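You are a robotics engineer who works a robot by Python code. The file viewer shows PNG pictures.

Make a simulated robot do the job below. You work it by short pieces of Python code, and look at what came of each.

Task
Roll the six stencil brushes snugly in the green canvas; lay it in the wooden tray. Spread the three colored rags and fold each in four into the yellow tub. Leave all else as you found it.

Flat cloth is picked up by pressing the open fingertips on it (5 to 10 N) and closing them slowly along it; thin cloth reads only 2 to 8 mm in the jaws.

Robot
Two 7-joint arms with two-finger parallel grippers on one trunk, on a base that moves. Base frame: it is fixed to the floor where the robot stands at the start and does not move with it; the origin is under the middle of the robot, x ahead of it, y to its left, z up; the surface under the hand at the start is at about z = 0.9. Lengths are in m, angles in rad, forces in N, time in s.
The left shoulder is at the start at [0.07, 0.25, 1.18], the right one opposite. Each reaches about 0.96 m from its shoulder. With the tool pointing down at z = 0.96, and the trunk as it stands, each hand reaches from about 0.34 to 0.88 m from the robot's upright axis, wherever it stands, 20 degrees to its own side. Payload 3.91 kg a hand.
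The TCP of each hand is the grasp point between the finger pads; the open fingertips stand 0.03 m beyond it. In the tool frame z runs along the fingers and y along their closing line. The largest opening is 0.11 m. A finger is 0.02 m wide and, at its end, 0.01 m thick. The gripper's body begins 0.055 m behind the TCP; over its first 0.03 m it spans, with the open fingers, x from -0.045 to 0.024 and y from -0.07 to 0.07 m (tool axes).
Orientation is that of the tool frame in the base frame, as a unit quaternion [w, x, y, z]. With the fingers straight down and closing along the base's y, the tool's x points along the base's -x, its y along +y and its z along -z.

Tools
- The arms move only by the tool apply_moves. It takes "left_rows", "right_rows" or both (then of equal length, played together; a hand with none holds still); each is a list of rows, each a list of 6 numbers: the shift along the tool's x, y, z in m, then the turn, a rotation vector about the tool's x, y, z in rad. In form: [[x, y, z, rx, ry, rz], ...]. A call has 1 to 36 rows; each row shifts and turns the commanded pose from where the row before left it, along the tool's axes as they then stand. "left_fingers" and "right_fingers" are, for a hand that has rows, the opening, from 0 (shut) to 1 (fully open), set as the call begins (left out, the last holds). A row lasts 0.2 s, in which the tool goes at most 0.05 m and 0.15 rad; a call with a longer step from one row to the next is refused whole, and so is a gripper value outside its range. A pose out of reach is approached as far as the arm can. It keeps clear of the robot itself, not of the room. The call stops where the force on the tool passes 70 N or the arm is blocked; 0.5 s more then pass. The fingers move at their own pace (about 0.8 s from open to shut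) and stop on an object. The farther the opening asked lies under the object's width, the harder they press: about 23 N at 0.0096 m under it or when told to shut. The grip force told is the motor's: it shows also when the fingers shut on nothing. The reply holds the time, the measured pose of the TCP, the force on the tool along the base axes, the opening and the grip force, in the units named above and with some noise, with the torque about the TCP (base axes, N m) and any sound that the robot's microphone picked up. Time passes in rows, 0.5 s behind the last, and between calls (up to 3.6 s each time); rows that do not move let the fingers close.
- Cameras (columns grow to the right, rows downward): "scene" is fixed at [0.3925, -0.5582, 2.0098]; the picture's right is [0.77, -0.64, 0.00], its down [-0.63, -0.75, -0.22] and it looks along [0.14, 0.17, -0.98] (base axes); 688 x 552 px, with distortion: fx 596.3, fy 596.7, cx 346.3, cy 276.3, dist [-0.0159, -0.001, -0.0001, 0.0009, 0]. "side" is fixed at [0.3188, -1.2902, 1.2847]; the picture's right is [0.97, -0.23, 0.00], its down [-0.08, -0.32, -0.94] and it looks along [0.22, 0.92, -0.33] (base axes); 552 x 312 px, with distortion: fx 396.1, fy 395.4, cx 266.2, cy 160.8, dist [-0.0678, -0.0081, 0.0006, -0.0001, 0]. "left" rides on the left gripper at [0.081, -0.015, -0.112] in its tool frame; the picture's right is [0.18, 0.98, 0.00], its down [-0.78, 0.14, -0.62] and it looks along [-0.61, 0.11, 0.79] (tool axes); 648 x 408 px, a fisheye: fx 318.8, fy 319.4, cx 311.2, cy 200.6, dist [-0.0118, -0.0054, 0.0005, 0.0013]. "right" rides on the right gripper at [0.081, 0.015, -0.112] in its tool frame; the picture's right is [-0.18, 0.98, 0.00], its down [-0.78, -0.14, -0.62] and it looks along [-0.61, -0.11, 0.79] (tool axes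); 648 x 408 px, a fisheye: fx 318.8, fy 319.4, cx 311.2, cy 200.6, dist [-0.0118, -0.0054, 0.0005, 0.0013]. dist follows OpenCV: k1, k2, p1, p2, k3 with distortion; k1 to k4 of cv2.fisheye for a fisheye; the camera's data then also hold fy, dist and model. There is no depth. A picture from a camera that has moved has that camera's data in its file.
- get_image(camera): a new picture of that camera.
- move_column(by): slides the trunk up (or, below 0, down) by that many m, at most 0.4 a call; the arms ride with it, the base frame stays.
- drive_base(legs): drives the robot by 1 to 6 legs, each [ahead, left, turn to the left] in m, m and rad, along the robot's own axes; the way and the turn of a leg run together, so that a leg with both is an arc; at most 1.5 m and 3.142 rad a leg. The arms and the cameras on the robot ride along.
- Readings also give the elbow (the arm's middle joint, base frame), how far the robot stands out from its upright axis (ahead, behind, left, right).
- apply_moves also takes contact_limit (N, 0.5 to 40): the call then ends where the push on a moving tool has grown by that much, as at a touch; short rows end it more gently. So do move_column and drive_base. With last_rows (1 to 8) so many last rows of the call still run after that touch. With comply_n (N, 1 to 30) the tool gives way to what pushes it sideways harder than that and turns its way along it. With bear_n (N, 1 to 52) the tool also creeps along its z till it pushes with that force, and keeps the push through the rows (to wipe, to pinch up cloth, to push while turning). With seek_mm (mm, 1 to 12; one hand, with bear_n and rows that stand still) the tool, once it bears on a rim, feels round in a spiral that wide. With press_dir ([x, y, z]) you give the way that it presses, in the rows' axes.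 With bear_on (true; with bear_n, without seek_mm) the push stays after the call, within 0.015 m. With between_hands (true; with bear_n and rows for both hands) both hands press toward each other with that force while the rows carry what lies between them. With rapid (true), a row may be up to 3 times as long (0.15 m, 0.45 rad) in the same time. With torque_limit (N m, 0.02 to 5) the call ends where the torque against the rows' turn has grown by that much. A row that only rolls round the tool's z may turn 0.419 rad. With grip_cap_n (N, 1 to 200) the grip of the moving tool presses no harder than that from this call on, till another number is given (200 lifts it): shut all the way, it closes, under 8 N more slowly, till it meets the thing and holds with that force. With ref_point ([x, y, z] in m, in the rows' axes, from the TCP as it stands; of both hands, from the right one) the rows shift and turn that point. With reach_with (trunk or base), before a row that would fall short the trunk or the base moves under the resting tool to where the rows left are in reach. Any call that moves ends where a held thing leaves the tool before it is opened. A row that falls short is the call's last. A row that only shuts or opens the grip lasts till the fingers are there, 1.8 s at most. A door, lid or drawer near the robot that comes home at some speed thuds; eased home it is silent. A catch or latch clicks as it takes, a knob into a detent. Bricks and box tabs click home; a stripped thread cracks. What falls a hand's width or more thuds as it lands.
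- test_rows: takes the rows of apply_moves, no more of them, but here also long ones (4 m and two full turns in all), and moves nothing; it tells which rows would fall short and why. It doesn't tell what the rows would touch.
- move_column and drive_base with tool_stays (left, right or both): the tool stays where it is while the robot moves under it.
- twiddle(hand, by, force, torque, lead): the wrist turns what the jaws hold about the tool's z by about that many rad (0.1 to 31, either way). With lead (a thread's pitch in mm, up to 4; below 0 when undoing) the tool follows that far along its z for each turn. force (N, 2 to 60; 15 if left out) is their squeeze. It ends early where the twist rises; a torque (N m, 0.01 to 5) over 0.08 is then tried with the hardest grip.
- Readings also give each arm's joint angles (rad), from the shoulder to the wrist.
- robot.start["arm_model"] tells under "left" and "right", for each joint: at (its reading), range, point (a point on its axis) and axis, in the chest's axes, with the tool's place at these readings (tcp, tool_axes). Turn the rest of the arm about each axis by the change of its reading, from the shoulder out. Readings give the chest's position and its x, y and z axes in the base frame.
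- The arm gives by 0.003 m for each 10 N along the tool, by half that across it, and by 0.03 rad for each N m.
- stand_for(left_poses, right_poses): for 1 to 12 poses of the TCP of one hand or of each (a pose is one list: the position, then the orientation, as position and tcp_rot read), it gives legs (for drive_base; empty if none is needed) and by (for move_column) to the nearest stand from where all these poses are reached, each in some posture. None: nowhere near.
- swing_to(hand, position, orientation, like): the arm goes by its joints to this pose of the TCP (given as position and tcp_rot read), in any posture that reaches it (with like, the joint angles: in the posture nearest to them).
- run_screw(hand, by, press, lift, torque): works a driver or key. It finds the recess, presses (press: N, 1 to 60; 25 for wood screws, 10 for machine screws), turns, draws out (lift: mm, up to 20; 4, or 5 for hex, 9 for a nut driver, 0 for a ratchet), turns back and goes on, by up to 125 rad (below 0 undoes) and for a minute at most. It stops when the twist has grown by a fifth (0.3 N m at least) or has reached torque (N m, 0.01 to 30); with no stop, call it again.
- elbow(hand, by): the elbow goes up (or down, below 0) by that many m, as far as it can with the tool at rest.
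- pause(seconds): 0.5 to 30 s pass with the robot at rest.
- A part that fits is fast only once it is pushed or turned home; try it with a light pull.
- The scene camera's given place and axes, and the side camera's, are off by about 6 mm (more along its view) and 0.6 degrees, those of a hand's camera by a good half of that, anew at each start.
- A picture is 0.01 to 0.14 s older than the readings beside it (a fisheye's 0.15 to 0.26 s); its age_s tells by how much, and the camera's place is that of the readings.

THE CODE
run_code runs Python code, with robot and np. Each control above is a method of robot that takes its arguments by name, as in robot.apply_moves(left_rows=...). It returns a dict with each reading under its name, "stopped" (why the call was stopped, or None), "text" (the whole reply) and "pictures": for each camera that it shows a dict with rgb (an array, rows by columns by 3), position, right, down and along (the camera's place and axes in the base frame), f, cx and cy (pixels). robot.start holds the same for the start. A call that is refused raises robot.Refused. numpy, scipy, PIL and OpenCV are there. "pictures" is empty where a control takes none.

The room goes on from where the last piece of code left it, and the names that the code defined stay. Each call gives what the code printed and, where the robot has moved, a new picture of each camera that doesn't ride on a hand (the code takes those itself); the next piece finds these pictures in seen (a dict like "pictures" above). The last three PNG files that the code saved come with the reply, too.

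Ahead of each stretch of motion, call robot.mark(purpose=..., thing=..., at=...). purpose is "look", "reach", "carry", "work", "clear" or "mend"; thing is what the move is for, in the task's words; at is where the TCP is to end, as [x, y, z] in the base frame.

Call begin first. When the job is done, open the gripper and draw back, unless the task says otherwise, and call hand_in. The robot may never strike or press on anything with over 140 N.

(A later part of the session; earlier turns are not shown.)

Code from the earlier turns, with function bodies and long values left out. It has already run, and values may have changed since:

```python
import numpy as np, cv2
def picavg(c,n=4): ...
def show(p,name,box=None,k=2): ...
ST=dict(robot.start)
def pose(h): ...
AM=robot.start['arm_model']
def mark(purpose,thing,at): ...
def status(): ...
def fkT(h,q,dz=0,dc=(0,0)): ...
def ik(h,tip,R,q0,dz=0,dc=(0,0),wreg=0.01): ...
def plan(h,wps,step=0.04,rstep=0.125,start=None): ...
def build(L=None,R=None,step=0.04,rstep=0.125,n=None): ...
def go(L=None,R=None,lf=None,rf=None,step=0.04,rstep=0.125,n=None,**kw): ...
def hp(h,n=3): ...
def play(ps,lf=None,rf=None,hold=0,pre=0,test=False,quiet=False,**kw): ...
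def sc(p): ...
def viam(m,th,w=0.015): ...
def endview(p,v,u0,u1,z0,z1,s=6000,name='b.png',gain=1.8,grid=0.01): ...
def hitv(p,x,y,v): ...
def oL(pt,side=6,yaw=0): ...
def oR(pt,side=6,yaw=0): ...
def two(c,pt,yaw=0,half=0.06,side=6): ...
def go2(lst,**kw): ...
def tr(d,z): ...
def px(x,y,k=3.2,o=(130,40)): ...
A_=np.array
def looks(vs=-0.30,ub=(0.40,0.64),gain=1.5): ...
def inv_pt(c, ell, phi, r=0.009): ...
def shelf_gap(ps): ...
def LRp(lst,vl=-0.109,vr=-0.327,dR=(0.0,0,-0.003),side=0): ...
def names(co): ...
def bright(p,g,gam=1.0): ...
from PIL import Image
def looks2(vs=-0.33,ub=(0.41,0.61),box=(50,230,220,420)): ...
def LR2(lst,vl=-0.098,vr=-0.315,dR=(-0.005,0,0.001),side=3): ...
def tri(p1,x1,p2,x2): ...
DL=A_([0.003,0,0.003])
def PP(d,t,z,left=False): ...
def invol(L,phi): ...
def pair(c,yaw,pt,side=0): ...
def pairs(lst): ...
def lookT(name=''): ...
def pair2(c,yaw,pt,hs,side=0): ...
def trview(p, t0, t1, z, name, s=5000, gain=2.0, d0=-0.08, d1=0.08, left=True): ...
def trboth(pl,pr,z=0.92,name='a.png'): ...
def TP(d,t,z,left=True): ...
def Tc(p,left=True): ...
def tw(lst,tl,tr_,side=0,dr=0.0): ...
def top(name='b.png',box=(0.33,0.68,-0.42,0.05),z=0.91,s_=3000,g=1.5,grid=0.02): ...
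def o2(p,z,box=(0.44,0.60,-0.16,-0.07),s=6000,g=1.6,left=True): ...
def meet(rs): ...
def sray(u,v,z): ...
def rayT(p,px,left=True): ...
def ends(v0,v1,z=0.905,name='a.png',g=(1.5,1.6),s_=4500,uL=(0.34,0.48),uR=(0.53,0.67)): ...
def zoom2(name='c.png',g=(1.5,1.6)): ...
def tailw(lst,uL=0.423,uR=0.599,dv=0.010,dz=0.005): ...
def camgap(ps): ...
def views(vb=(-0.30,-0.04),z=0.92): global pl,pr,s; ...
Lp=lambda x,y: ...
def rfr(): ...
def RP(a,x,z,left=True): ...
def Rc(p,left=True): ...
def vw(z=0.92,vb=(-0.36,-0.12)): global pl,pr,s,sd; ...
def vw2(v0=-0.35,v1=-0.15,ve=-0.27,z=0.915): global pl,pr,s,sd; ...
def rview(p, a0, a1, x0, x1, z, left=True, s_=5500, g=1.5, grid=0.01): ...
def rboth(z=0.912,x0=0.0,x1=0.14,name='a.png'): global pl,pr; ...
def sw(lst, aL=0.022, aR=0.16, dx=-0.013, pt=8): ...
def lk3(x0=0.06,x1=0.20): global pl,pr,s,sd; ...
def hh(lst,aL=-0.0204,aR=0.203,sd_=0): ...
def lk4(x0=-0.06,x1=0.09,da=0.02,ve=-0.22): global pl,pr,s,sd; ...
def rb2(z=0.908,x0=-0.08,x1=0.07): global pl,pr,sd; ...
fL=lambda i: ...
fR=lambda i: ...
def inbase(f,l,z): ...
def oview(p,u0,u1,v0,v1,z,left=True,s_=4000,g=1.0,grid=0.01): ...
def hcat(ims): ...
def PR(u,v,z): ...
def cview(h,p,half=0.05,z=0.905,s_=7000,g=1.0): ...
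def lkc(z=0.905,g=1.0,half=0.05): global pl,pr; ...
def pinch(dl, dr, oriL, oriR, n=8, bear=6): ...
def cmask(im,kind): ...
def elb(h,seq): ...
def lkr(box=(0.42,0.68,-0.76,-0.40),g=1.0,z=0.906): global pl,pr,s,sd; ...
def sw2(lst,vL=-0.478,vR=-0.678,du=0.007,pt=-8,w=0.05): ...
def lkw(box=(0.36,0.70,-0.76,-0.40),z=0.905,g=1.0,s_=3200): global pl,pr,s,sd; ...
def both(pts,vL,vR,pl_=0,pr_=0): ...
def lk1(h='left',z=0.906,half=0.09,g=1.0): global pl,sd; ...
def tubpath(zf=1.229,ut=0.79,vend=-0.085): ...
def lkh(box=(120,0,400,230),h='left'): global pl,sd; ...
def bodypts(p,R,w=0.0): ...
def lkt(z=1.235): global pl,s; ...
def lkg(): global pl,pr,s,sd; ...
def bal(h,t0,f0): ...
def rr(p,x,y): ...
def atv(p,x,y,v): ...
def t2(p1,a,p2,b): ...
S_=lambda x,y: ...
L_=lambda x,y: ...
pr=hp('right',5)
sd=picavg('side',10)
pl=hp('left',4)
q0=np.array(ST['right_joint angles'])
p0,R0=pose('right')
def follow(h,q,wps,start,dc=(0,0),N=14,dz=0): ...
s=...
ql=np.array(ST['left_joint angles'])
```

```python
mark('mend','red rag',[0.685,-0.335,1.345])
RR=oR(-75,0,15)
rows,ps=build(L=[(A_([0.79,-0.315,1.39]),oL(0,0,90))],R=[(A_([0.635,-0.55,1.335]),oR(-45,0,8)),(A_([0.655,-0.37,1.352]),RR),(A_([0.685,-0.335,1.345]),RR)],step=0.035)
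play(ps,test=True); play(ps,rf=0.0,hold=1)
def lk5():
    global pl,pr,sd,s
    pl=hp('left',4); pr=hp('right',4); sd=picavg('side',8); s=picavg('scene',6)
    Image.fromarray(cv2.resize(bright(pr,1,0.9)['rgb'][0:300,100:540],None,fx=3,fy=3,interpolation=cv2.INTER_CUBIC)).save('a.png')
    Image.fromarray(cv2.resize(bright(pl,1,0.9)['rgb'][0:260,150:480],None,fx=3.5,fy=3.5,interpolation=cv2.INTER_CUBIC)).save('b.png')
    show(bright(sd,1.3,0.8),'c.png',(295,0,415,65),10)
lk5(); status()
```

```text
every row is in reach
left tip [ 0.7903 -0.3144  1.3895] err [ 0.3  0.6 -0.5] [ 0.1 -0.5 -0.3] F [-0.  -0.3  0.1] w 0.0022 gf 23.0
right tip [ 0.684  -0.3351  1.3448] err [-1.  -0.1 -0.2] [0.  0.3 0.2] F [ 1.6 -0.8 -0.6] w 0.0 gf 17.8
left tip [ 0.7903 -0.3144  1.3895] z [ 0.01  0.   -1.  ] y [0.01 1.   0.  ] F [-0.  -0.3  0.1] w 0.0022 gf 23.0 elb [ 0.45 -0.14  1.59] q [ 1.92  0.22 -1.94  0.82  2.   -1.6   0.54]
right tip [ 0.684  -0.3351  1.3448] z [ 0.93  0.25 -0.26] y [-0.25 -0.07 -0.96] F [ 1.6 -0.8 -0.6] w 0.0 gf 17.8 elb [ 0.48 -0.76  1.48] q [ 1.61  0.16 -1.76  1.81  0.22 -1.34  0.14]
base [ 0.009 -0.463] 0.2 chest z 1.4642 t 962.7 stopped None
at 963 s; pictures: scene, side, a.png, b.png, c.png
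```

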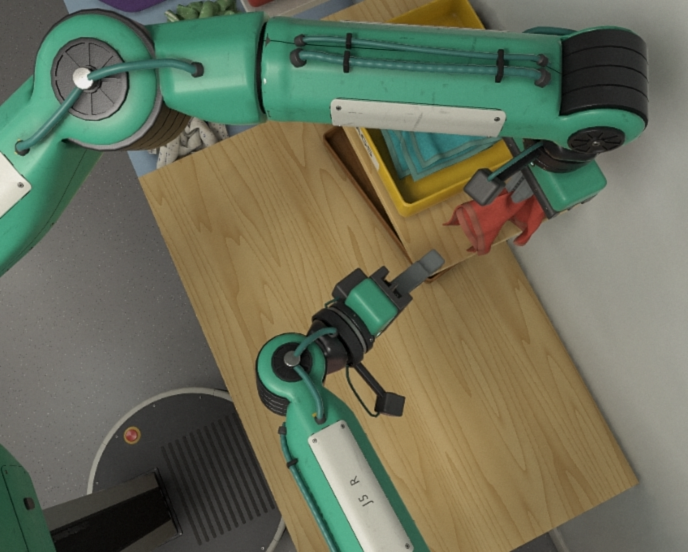

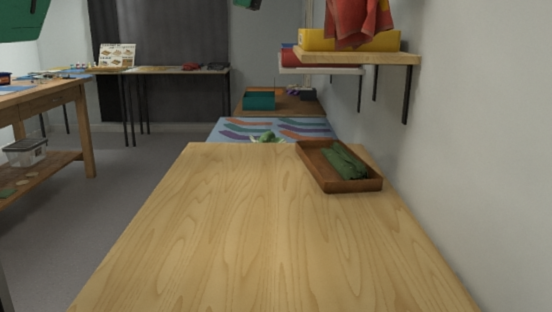

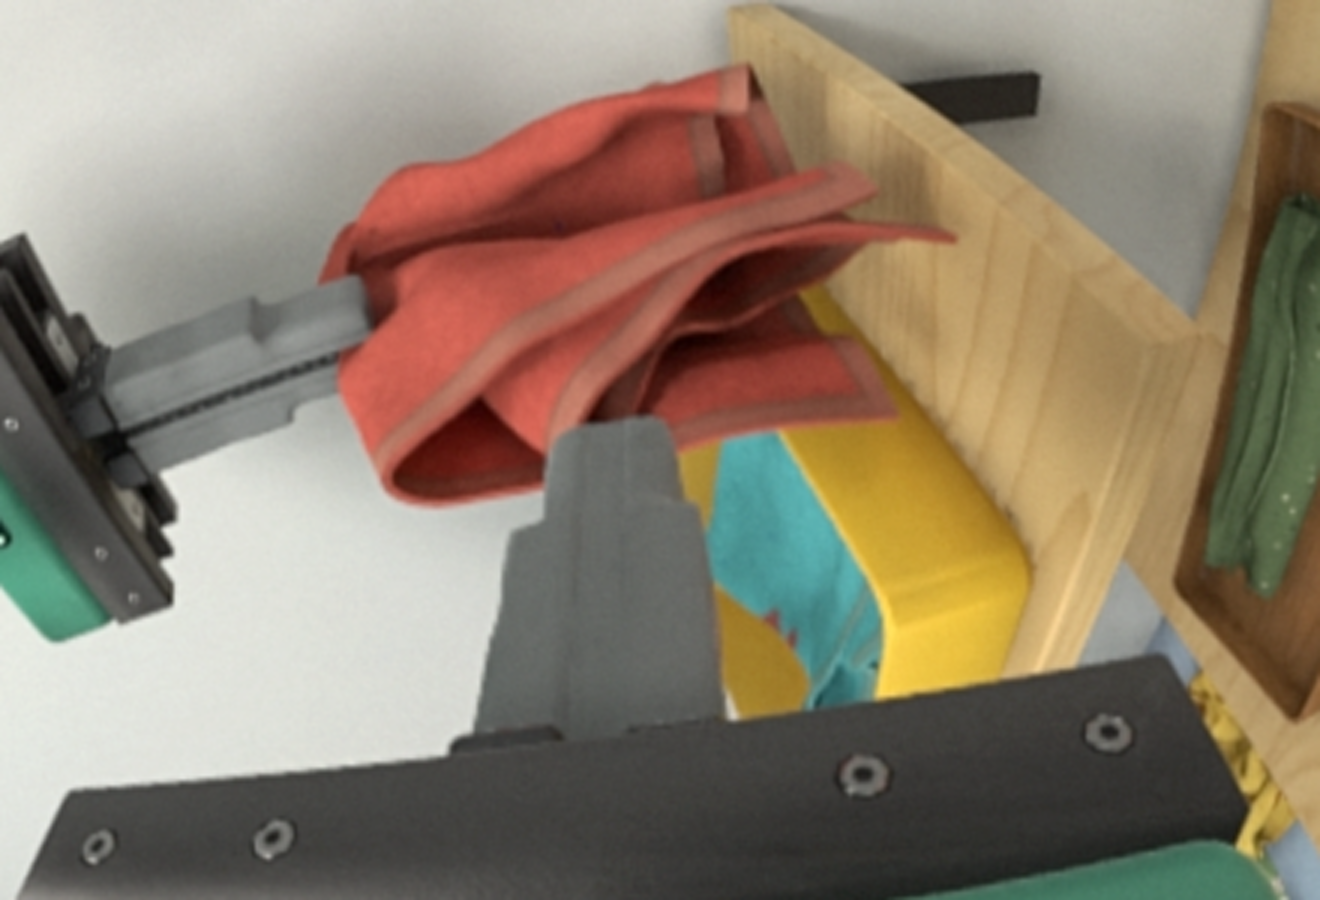

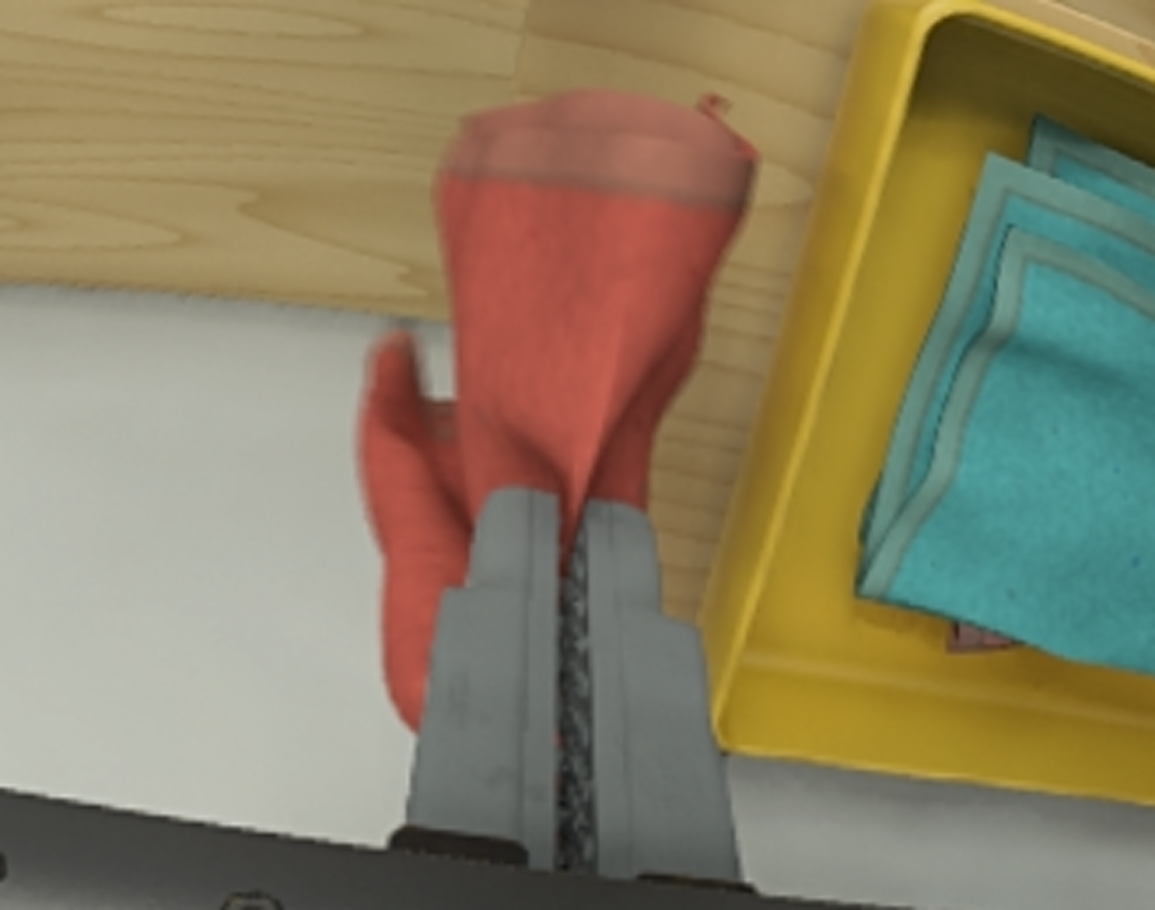

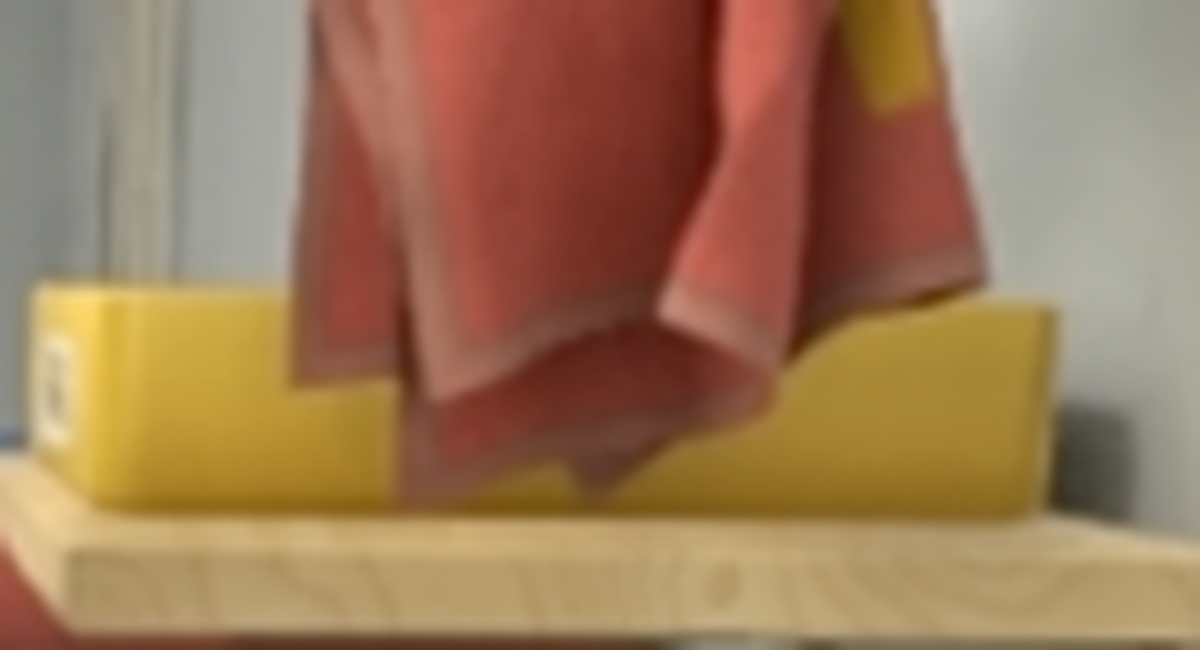

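```python
pr=hp('right',10); pl=hp('left',8); s=picavg('scene',10)
im=bright(pr,1.25,0.75)['rgb'][30:200,195:435]
Image.fromarray(np.rot90(cv2.resize(im,None,fx=5.5,fy=5.5,interpolation=cv2.INTER_CUBIC),-1)).save('a.png')
show(bright(s,1.3,0.85),'b.png',(415,170,555,280),9)
R_=lambda x,y:(100+x/3,y/3); L_=lambda x,y:(150+x/3.5,y/3.5); S_=lambda x,y:(295+x/10,y/10)
print('OL',t2(pr,R_(897,416),sd,S_(292,386)))
print('OR',t2(pr,R_(878,190),sd,S_(436,402)))
print('IR',t2(pr,R_(957,238),sd,S_(402,508)))
for q in [(850,252),(872,238),(820,280)]: print('IL',q,t2(pr,R_(*q),sd,S_(597,497)))
def atu(p,x,y,u):
    o,d=rr(p,x,y); return (o+d*(u-o[0])/d[0]).round(3)
for q in [(392,470),(430,497),(540,485),(480,390),(580,420),(620,370),(700,275),(625,412),(660,345),(740,320)]:
    print(q,[atu(pr,*R_(*q),u) for u in(0.725,0.74)])
```

```text
OL (array([ 0.742, -0.267,  1.252]), array([ 0.744, -0.268,  1.254]))
OR (array([ 0.764, -0.329,  1.251]), array([ 0.766, -0.329,  1.253]))
IR (array([ 0.76 , -0.312,  1.227]), array([ 0.762, -0.312,  1.231]))
IL (850, 252) (array([ 0.811, -0.278,  1.233]), array([ 0.81 , -0.278,  1.232]))
IL (872, 238) (array([ 0.806, -0.285,  1.228]), array([ 0.808, -0.286,  1.232]))
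IL (820, 280) (array([ 0.818, -0.264,  1.24 ]), array([ 0.813, -0.263,  1.231]))
(392, 470) [array([ 0.725, -0.315,  1.386]), array([ 0.74 , -0.302,  1.388])]
(430, 497) [array([ 0.725, -0.304,  1.381]), array([ 0.74 , -0.29 ,  1.382])]
(540, 485) [array([ 0.725, -0.297,  1.356]), array([ 0.74 , -0.282,  1.355])]
(480, 390) [array([ 0.725, -0.328,  1.364]), array([ 0.74 , -0.316,  1.363])]
(580, 420) [array([ 0.725, -0.312,  1.344]), array([ 0.74 , -0.299,  1.342])]
(620, 370) [array([ 0.725, -0.323,  1.334]), array([ 0.74 , -0.311,  1.331])]
(700, 275) [array([ 0.725, -0.342,  1.315]), array([ 0.74 , -0.331,  1.31 ])]
(625, 412) [array([ 0.725, -0.311,  1.334]), array([ 0.74 , -0.298,  1.331])]
(660, 345) [array([ 0.725, -0.327,  1.325]), array([ 0.74 , -0.315,  1.321])]
(740, 320) [array([ 0.725, -0.328,  1.307]), array([ 0.74 , -0.316,  1.301])]
at 963 s; pictures: a.png, b.png
```

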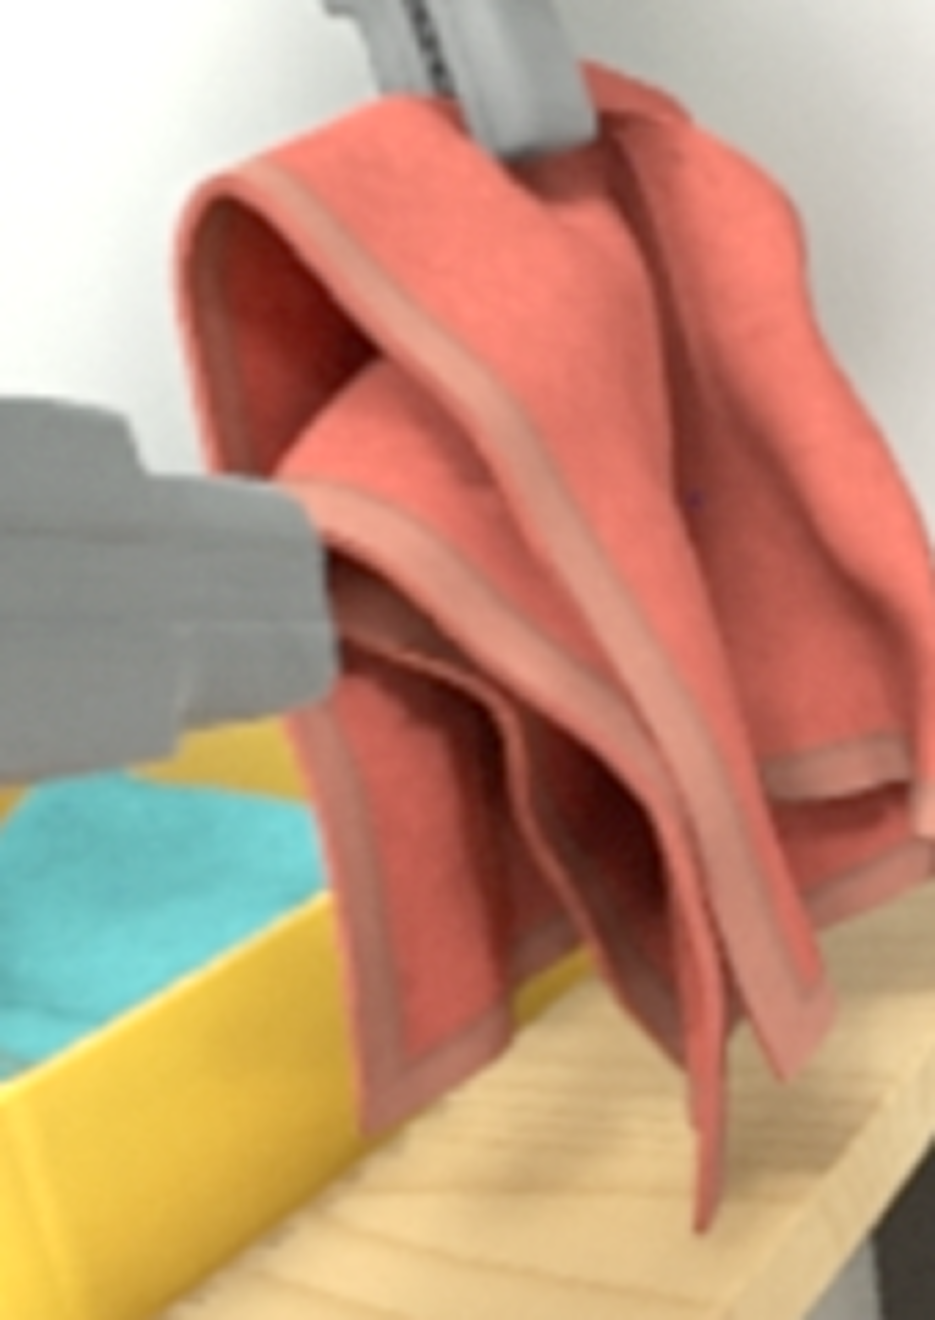

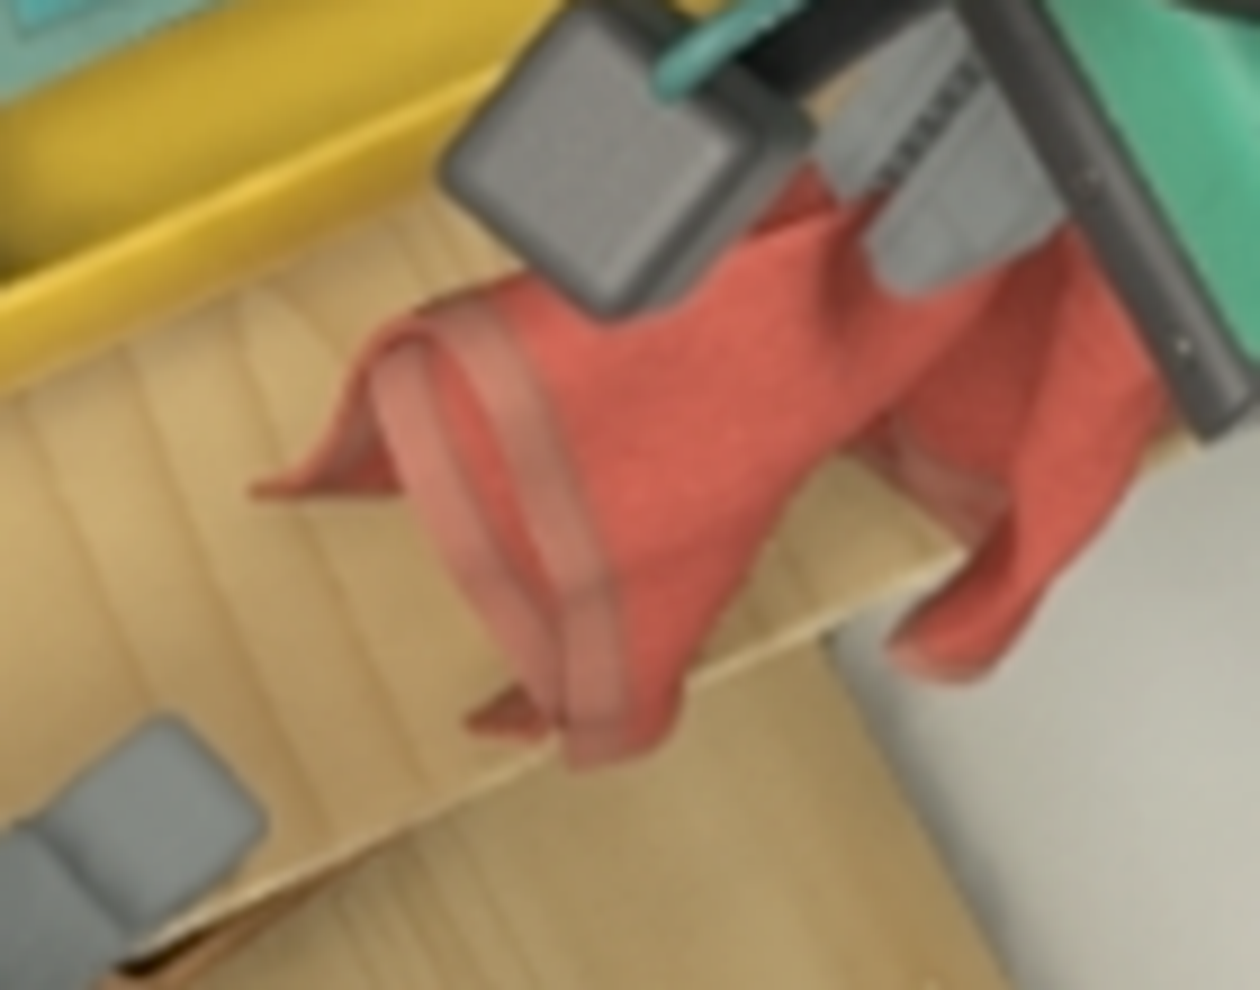

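```python
def curve3(pA,ptsA,pB,ptsB):
    P=np.array(ptsB,float); D=np.concatenate([np.linspace(P[i],P[i+1],20) for i in range(len(P)-1)])
    rb=[rr(pB,*d) for d in D]; out=[]
    for a in ptsA:
        o1,d1=rr(pA,*a); best=None
        for o2,d2 in rb:
            t=np.linalg.lstsq(np.stack([d1,-d2],1),o2-o1,rcond=None)[0]; x1=o1+d1*t[0]; e=np.linalg.norm(x1-o2-d2*t[1])
            if best is None or e<best[0]: best=(e,x1)
        print(np.round(a,1),best[1].round(4),round(best[0],4))
RA=lambda x,y:(195+y/5.5,30+(935-x)/5.5)
SC=lambda x,y:(415+x/9,170+y/9)
hemR=[RA(*q) for q in [(330,548),(400,580),(470,650),(560,720),(640,790),(672,870)]]
print('left cam'); curve3(pr,hemR,pl,[L_(*q) for q in [(465,120),(520,103),(565,92),(610,88),(660,96),(700,110),(735,135),(752,155)]])
print('scene'); curve3(pr,hemR,sc(s),[SC(*q) for q in [(370,380),(385,450),(420,530),(470,605),(520,675),(545,725)]])
for z in(1.33,1.345):
    for q in [(465,120),(565,92),(610,88),(700,110),(752,155)]:
        o,d=rr(pl,*L_(*q)); print(z,q,(o+d*(z-o[2])/d[2]).round(3))
# where the left fingertip appears from the right camera, against its told place
print('tip',atu(pr,*RA(545,150),0.79),atu(pr,*RA(505,158),0.78),atu(pr,*RA(596,138),0.80))
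```

```text
left cam
[294.6 140. ] [ 0.7281 -0.3094  1.3431] 0.0002
[300.5 127.3] [ 0.7293 -0.3176  1.3377] 0.0001
[313.2 114.5] [ 0.7321 -0.3228  1.3275] 0.0002
[325.9  98.2] [ 0.7365 -0.3299  1.3165] 0.0001
[338.6  83.6] [ 0.7409 -0.3359  1.3055] 0.0
[353.2  77.8] [ 0.7427 -0.3367  1.2942] 0.0001
scene
[294.6 140. ] [ 0.7231 -0.3138  1.3439] 0.0002
[300.5 127.3] [ 0.7248 -0.3213  1.3385] 0.0002
[313.2 114.5] [ 0.7288 -0.3254  1.3283] 0.0002
[325.9  98.2] [ 0.733  -0.3324  1.3176] 0.0001
[338.6  83.6] [ 0.7371 -0.3384  1.3069] 0.0
[353.2  77.8] [ 0.7409 -0.3379  1.295 ] 0.0001
1.33 (465, 120) [ 0.74 -0.34  1.33]
1.33 (565, 92) [ 0.732 -0.324  1.33 ]
1.33 (610, 88) [ 0.73  -0.316  1.33 ]
1.33 (700, 110) [ 0.731 -0.3    1.33 ]
1.33 (752, 155) [ 0.737 -0.289  1.33 ]
1.345 (465, 120) [ 0.737 -0.339  1.345]
1.345 (565, 92) [ 0.73  -0.324  1.345]
1.345 (610, 88) [ 0.728 -0.317  1.345]
1.345 (700, 110) [ 0.729 -0.302  1.345]
1.345 (752, 155) [ 0.735 -0.292  1.345]
tip [ 0.79  -0.317  1.385] [ 0.78  -0.317  1.385] [ 0.8   -0.321  1.385]
at 963 s; pictures: none, as the robot has not moved
```

```python
mark('mend','red rag',[0.748,-0.311,1.356])
RR=oR(-80,0,10)
go(R=[(A_([0.712,-0.320,1.322]),RR),(A_([0.745,-0.3135,1.3155]),RR)],step=0.012)
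def lk6():
    global pl,pr,sd,s
    pl=hp('left',4); pr=hp('right',6); sd=picavg('side',8); s=picavg('scene',6)
    im=bright(pr,1.15,0.8)['rgb'][20:290,130:500]
    Image.fromarray(np.rot90(cv2.resize(im,None,fx=3.5,fy=3.5,interpolation=cv2.INTER_CUBIC),-1)).save('a.png')
    Image.fromarray(cv2.resize(bright(pl,1,0.9)['rgb'][0:260,150:480],None,fx=3.5,fy=3.5,interpolation=cv2.INTER_CUBIC)).save('b.png')
    show(bright(sd,1.3,0.8),'c.png',(295,0,415,65),10)
lk6()
```

```text
right tip [ 0.7455 -0.3128  1.3159] err [0.5 0.7 0.4] [-0.3 -0.2 -0.2] F [ 1.4 -0.9 -0.9] w 0.0 gf 18.1
at 965 s; pictures: scene, side, a.png, b.png, c.png
```

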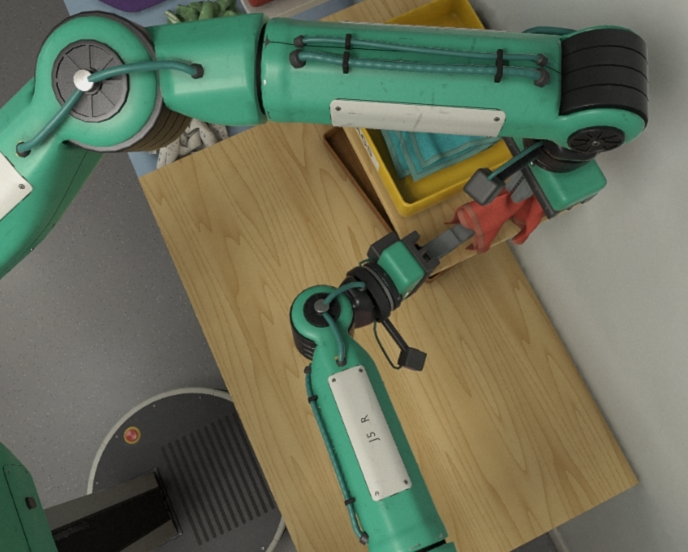

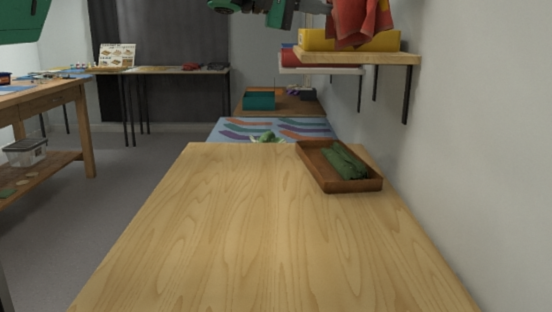

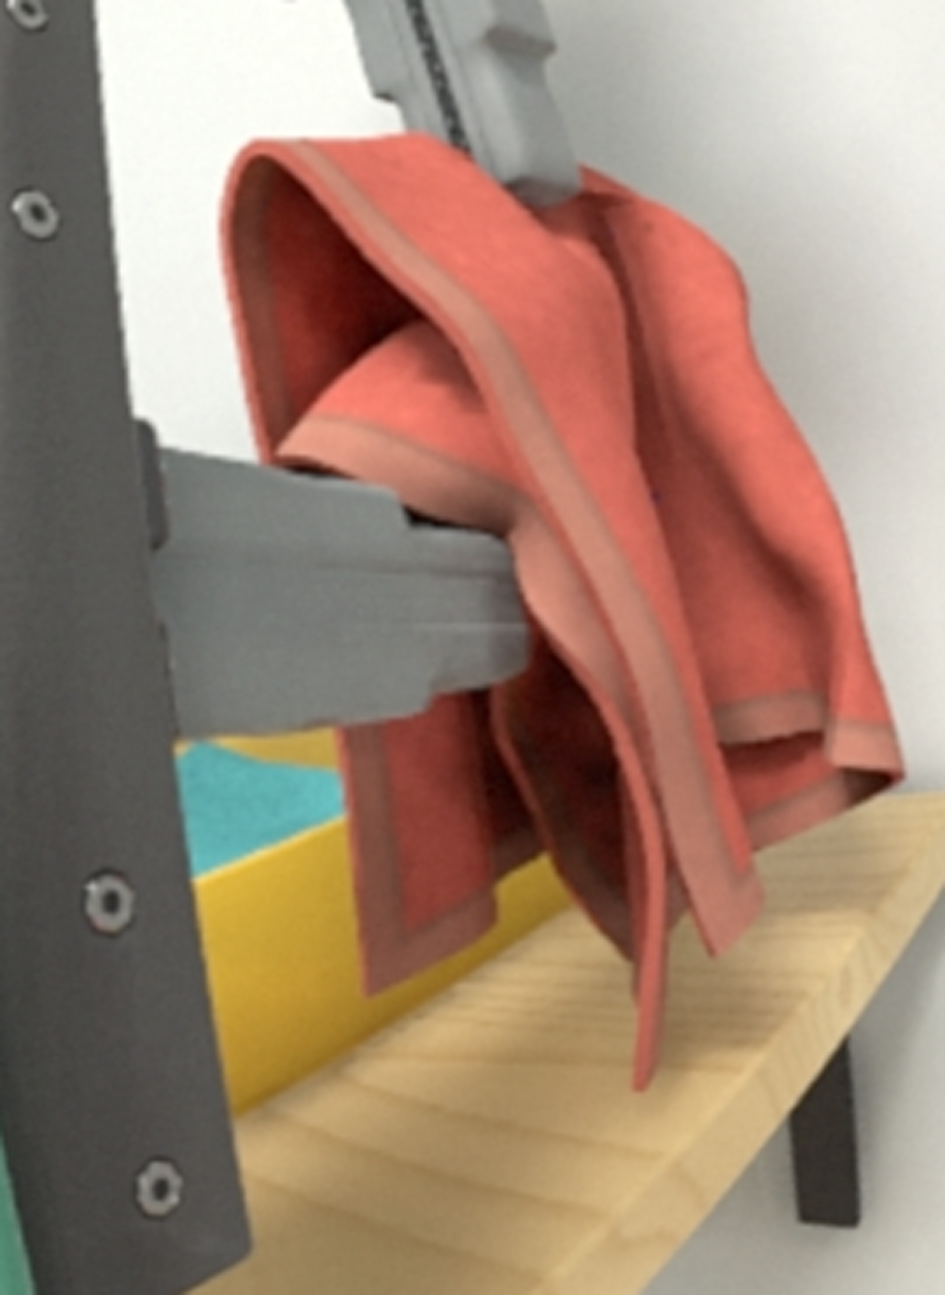

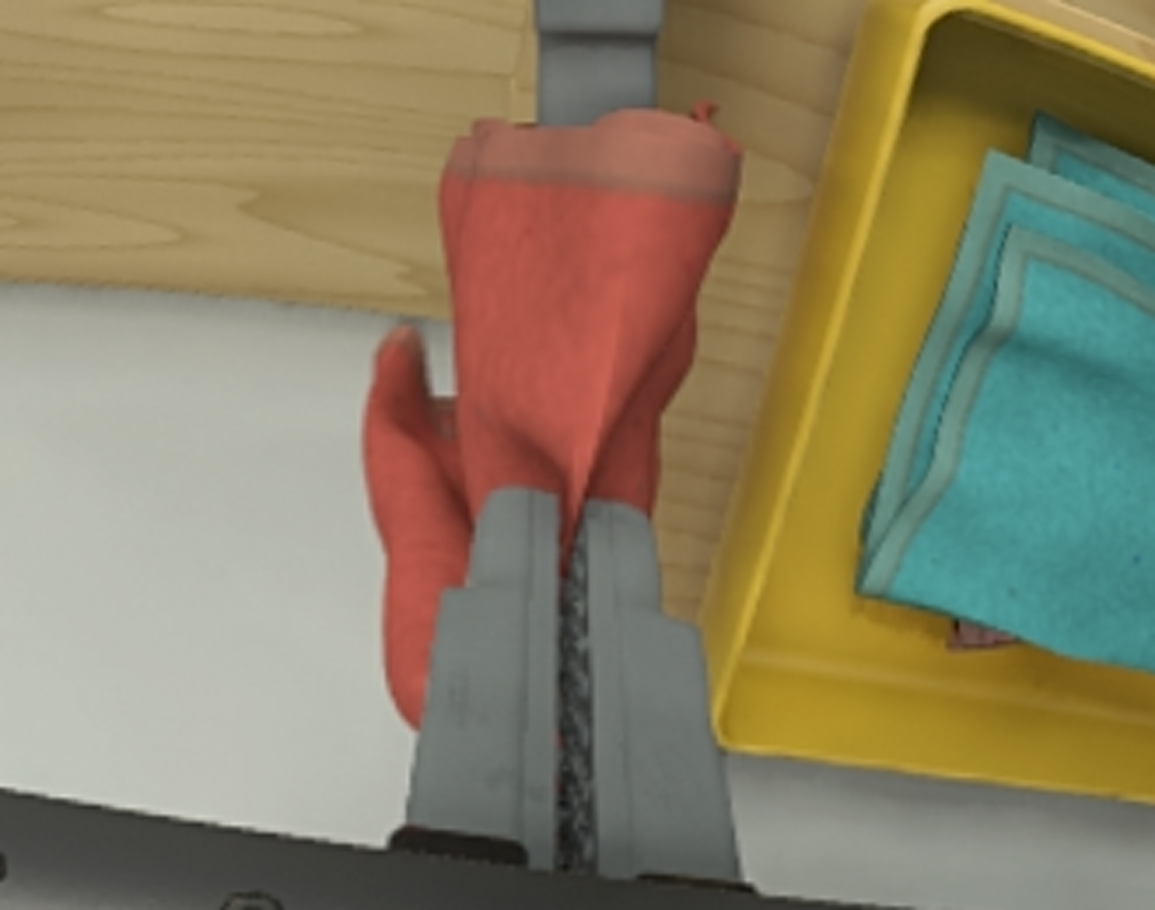

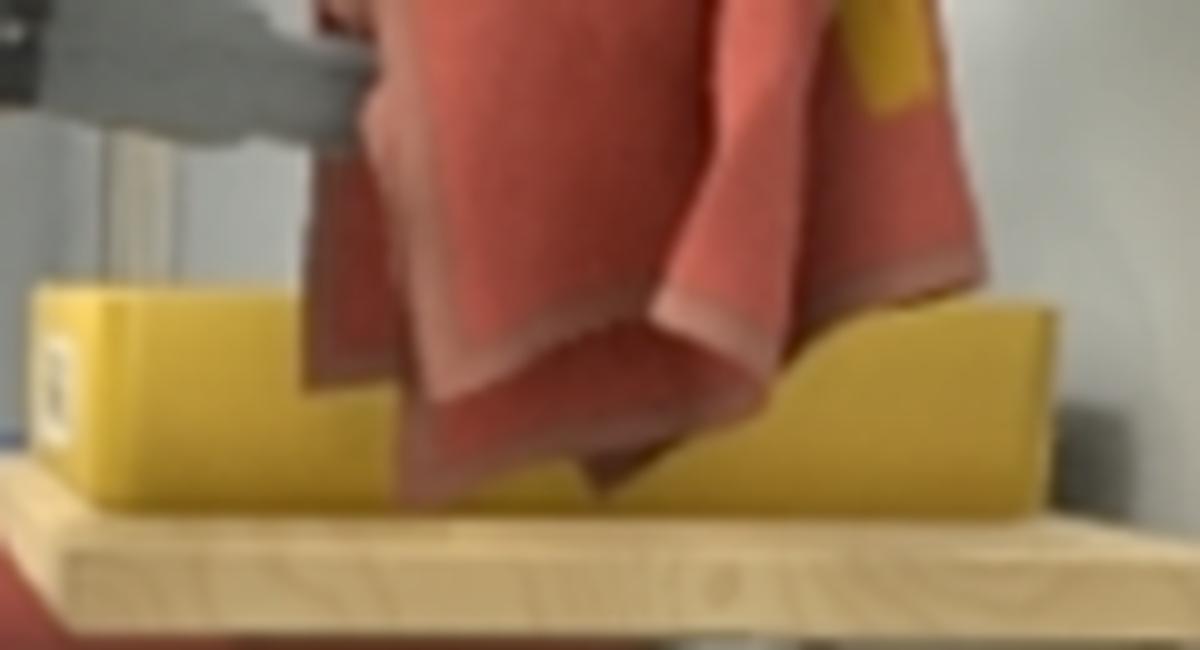

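```python
go(R=[(A_([0.741,-0.307,1.308]),RR),(A_([0.744,-0.305,1.320]),RR),(A_([0.746,-0.306,1.338]),RR)],step=0.006)
lk6()
```

```text
right tip [ 0.7461 -0.3067  1.3377] err [ 0.1 -0.7 -0.3] [ 0.1 -0.2 -0.2] F [ 1.2 -0.7 -1. ] w 0.0 gf 18.1
at 967 s; pictures: scene, side, a.png, b.png, c.png
```

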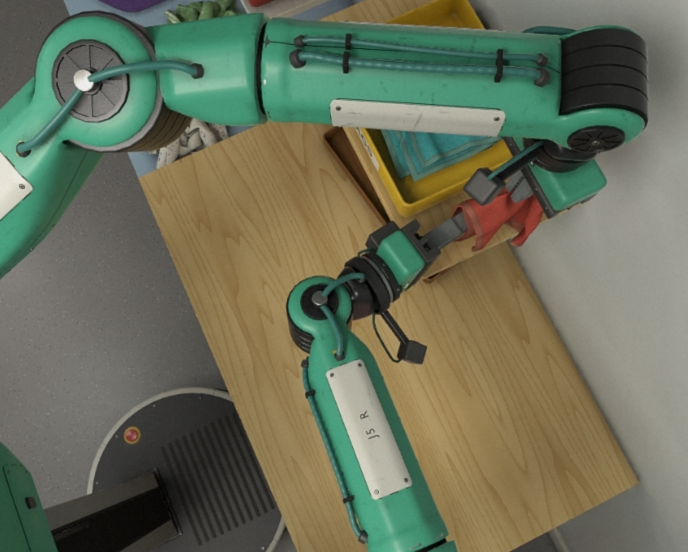

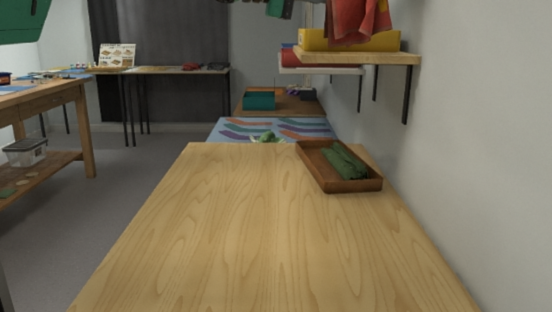

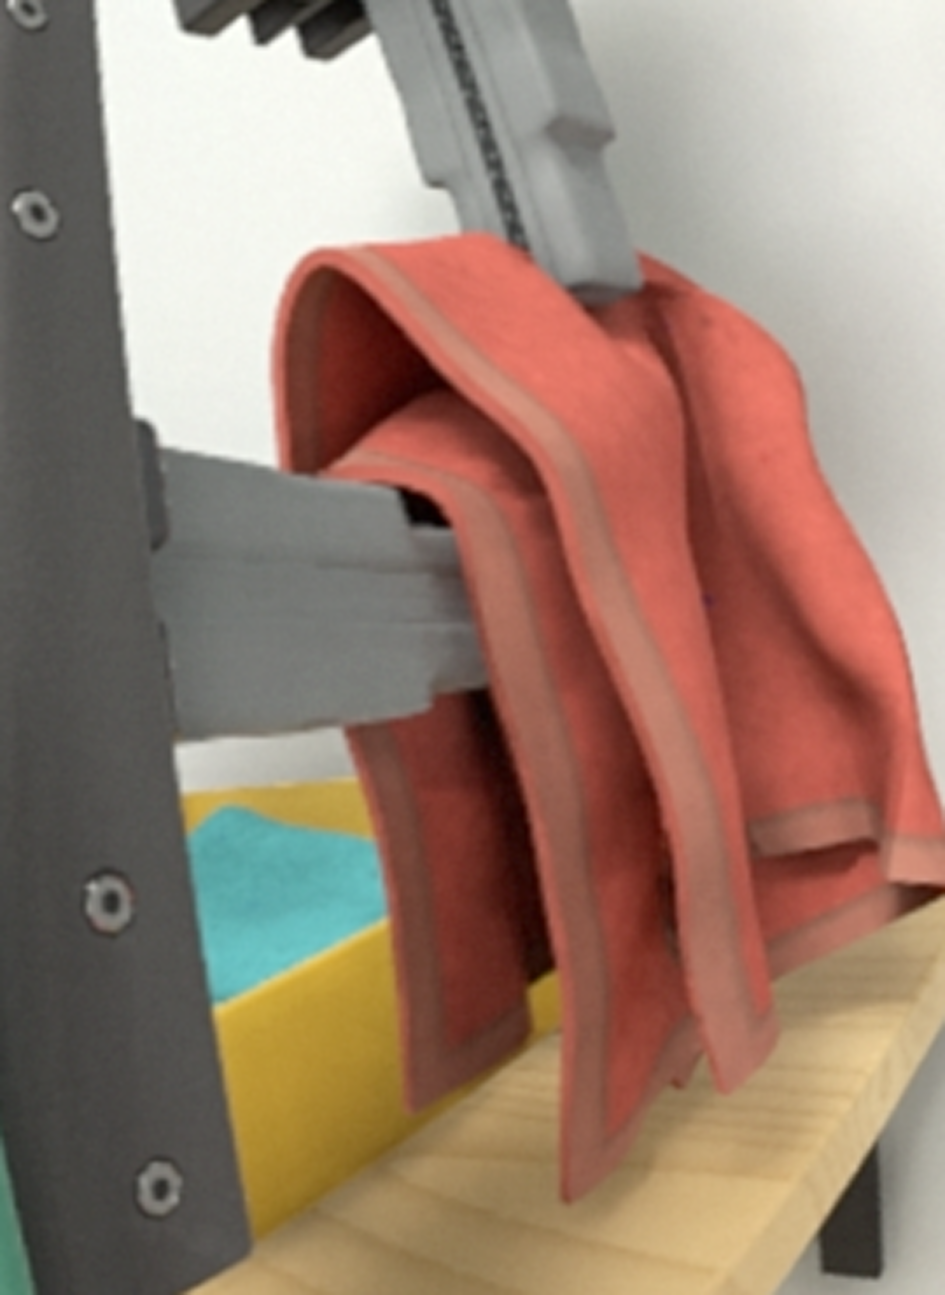

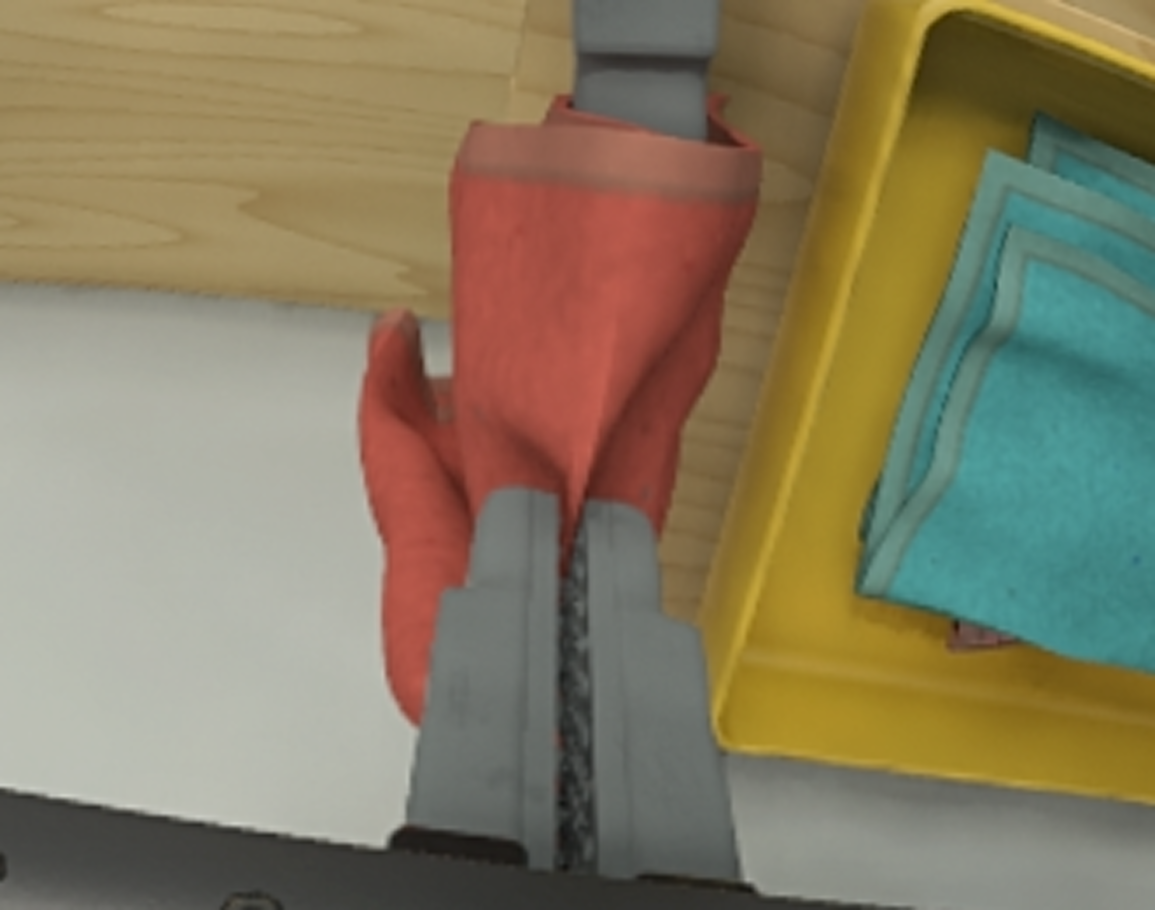

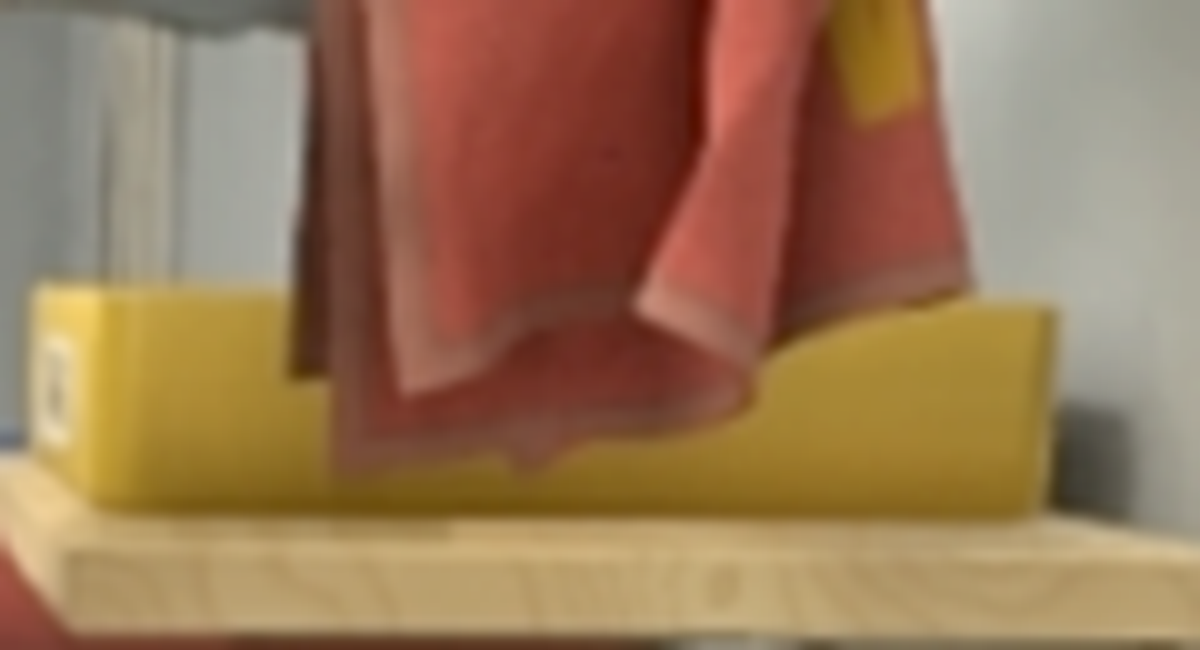

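```python
mark('mend','red rag',[0.749,-0.312,1.374])
go(R=[(A_([0.747,-0.311,1.356]),RR),(A_([0.749,-0.313,1.374]),RR)],step=0.007)
lk6()
```

```text
right tip [ 0.7482 -0.3121  1.3738] err [-0.8  0.9 -0.2] [ 0.2 -0.   0.2] F [ 1.4 -1.2 -1.3] w 0.0 gf 18.0
at 970 s; pictures: scene, side, a.png, b.png, c.png
```

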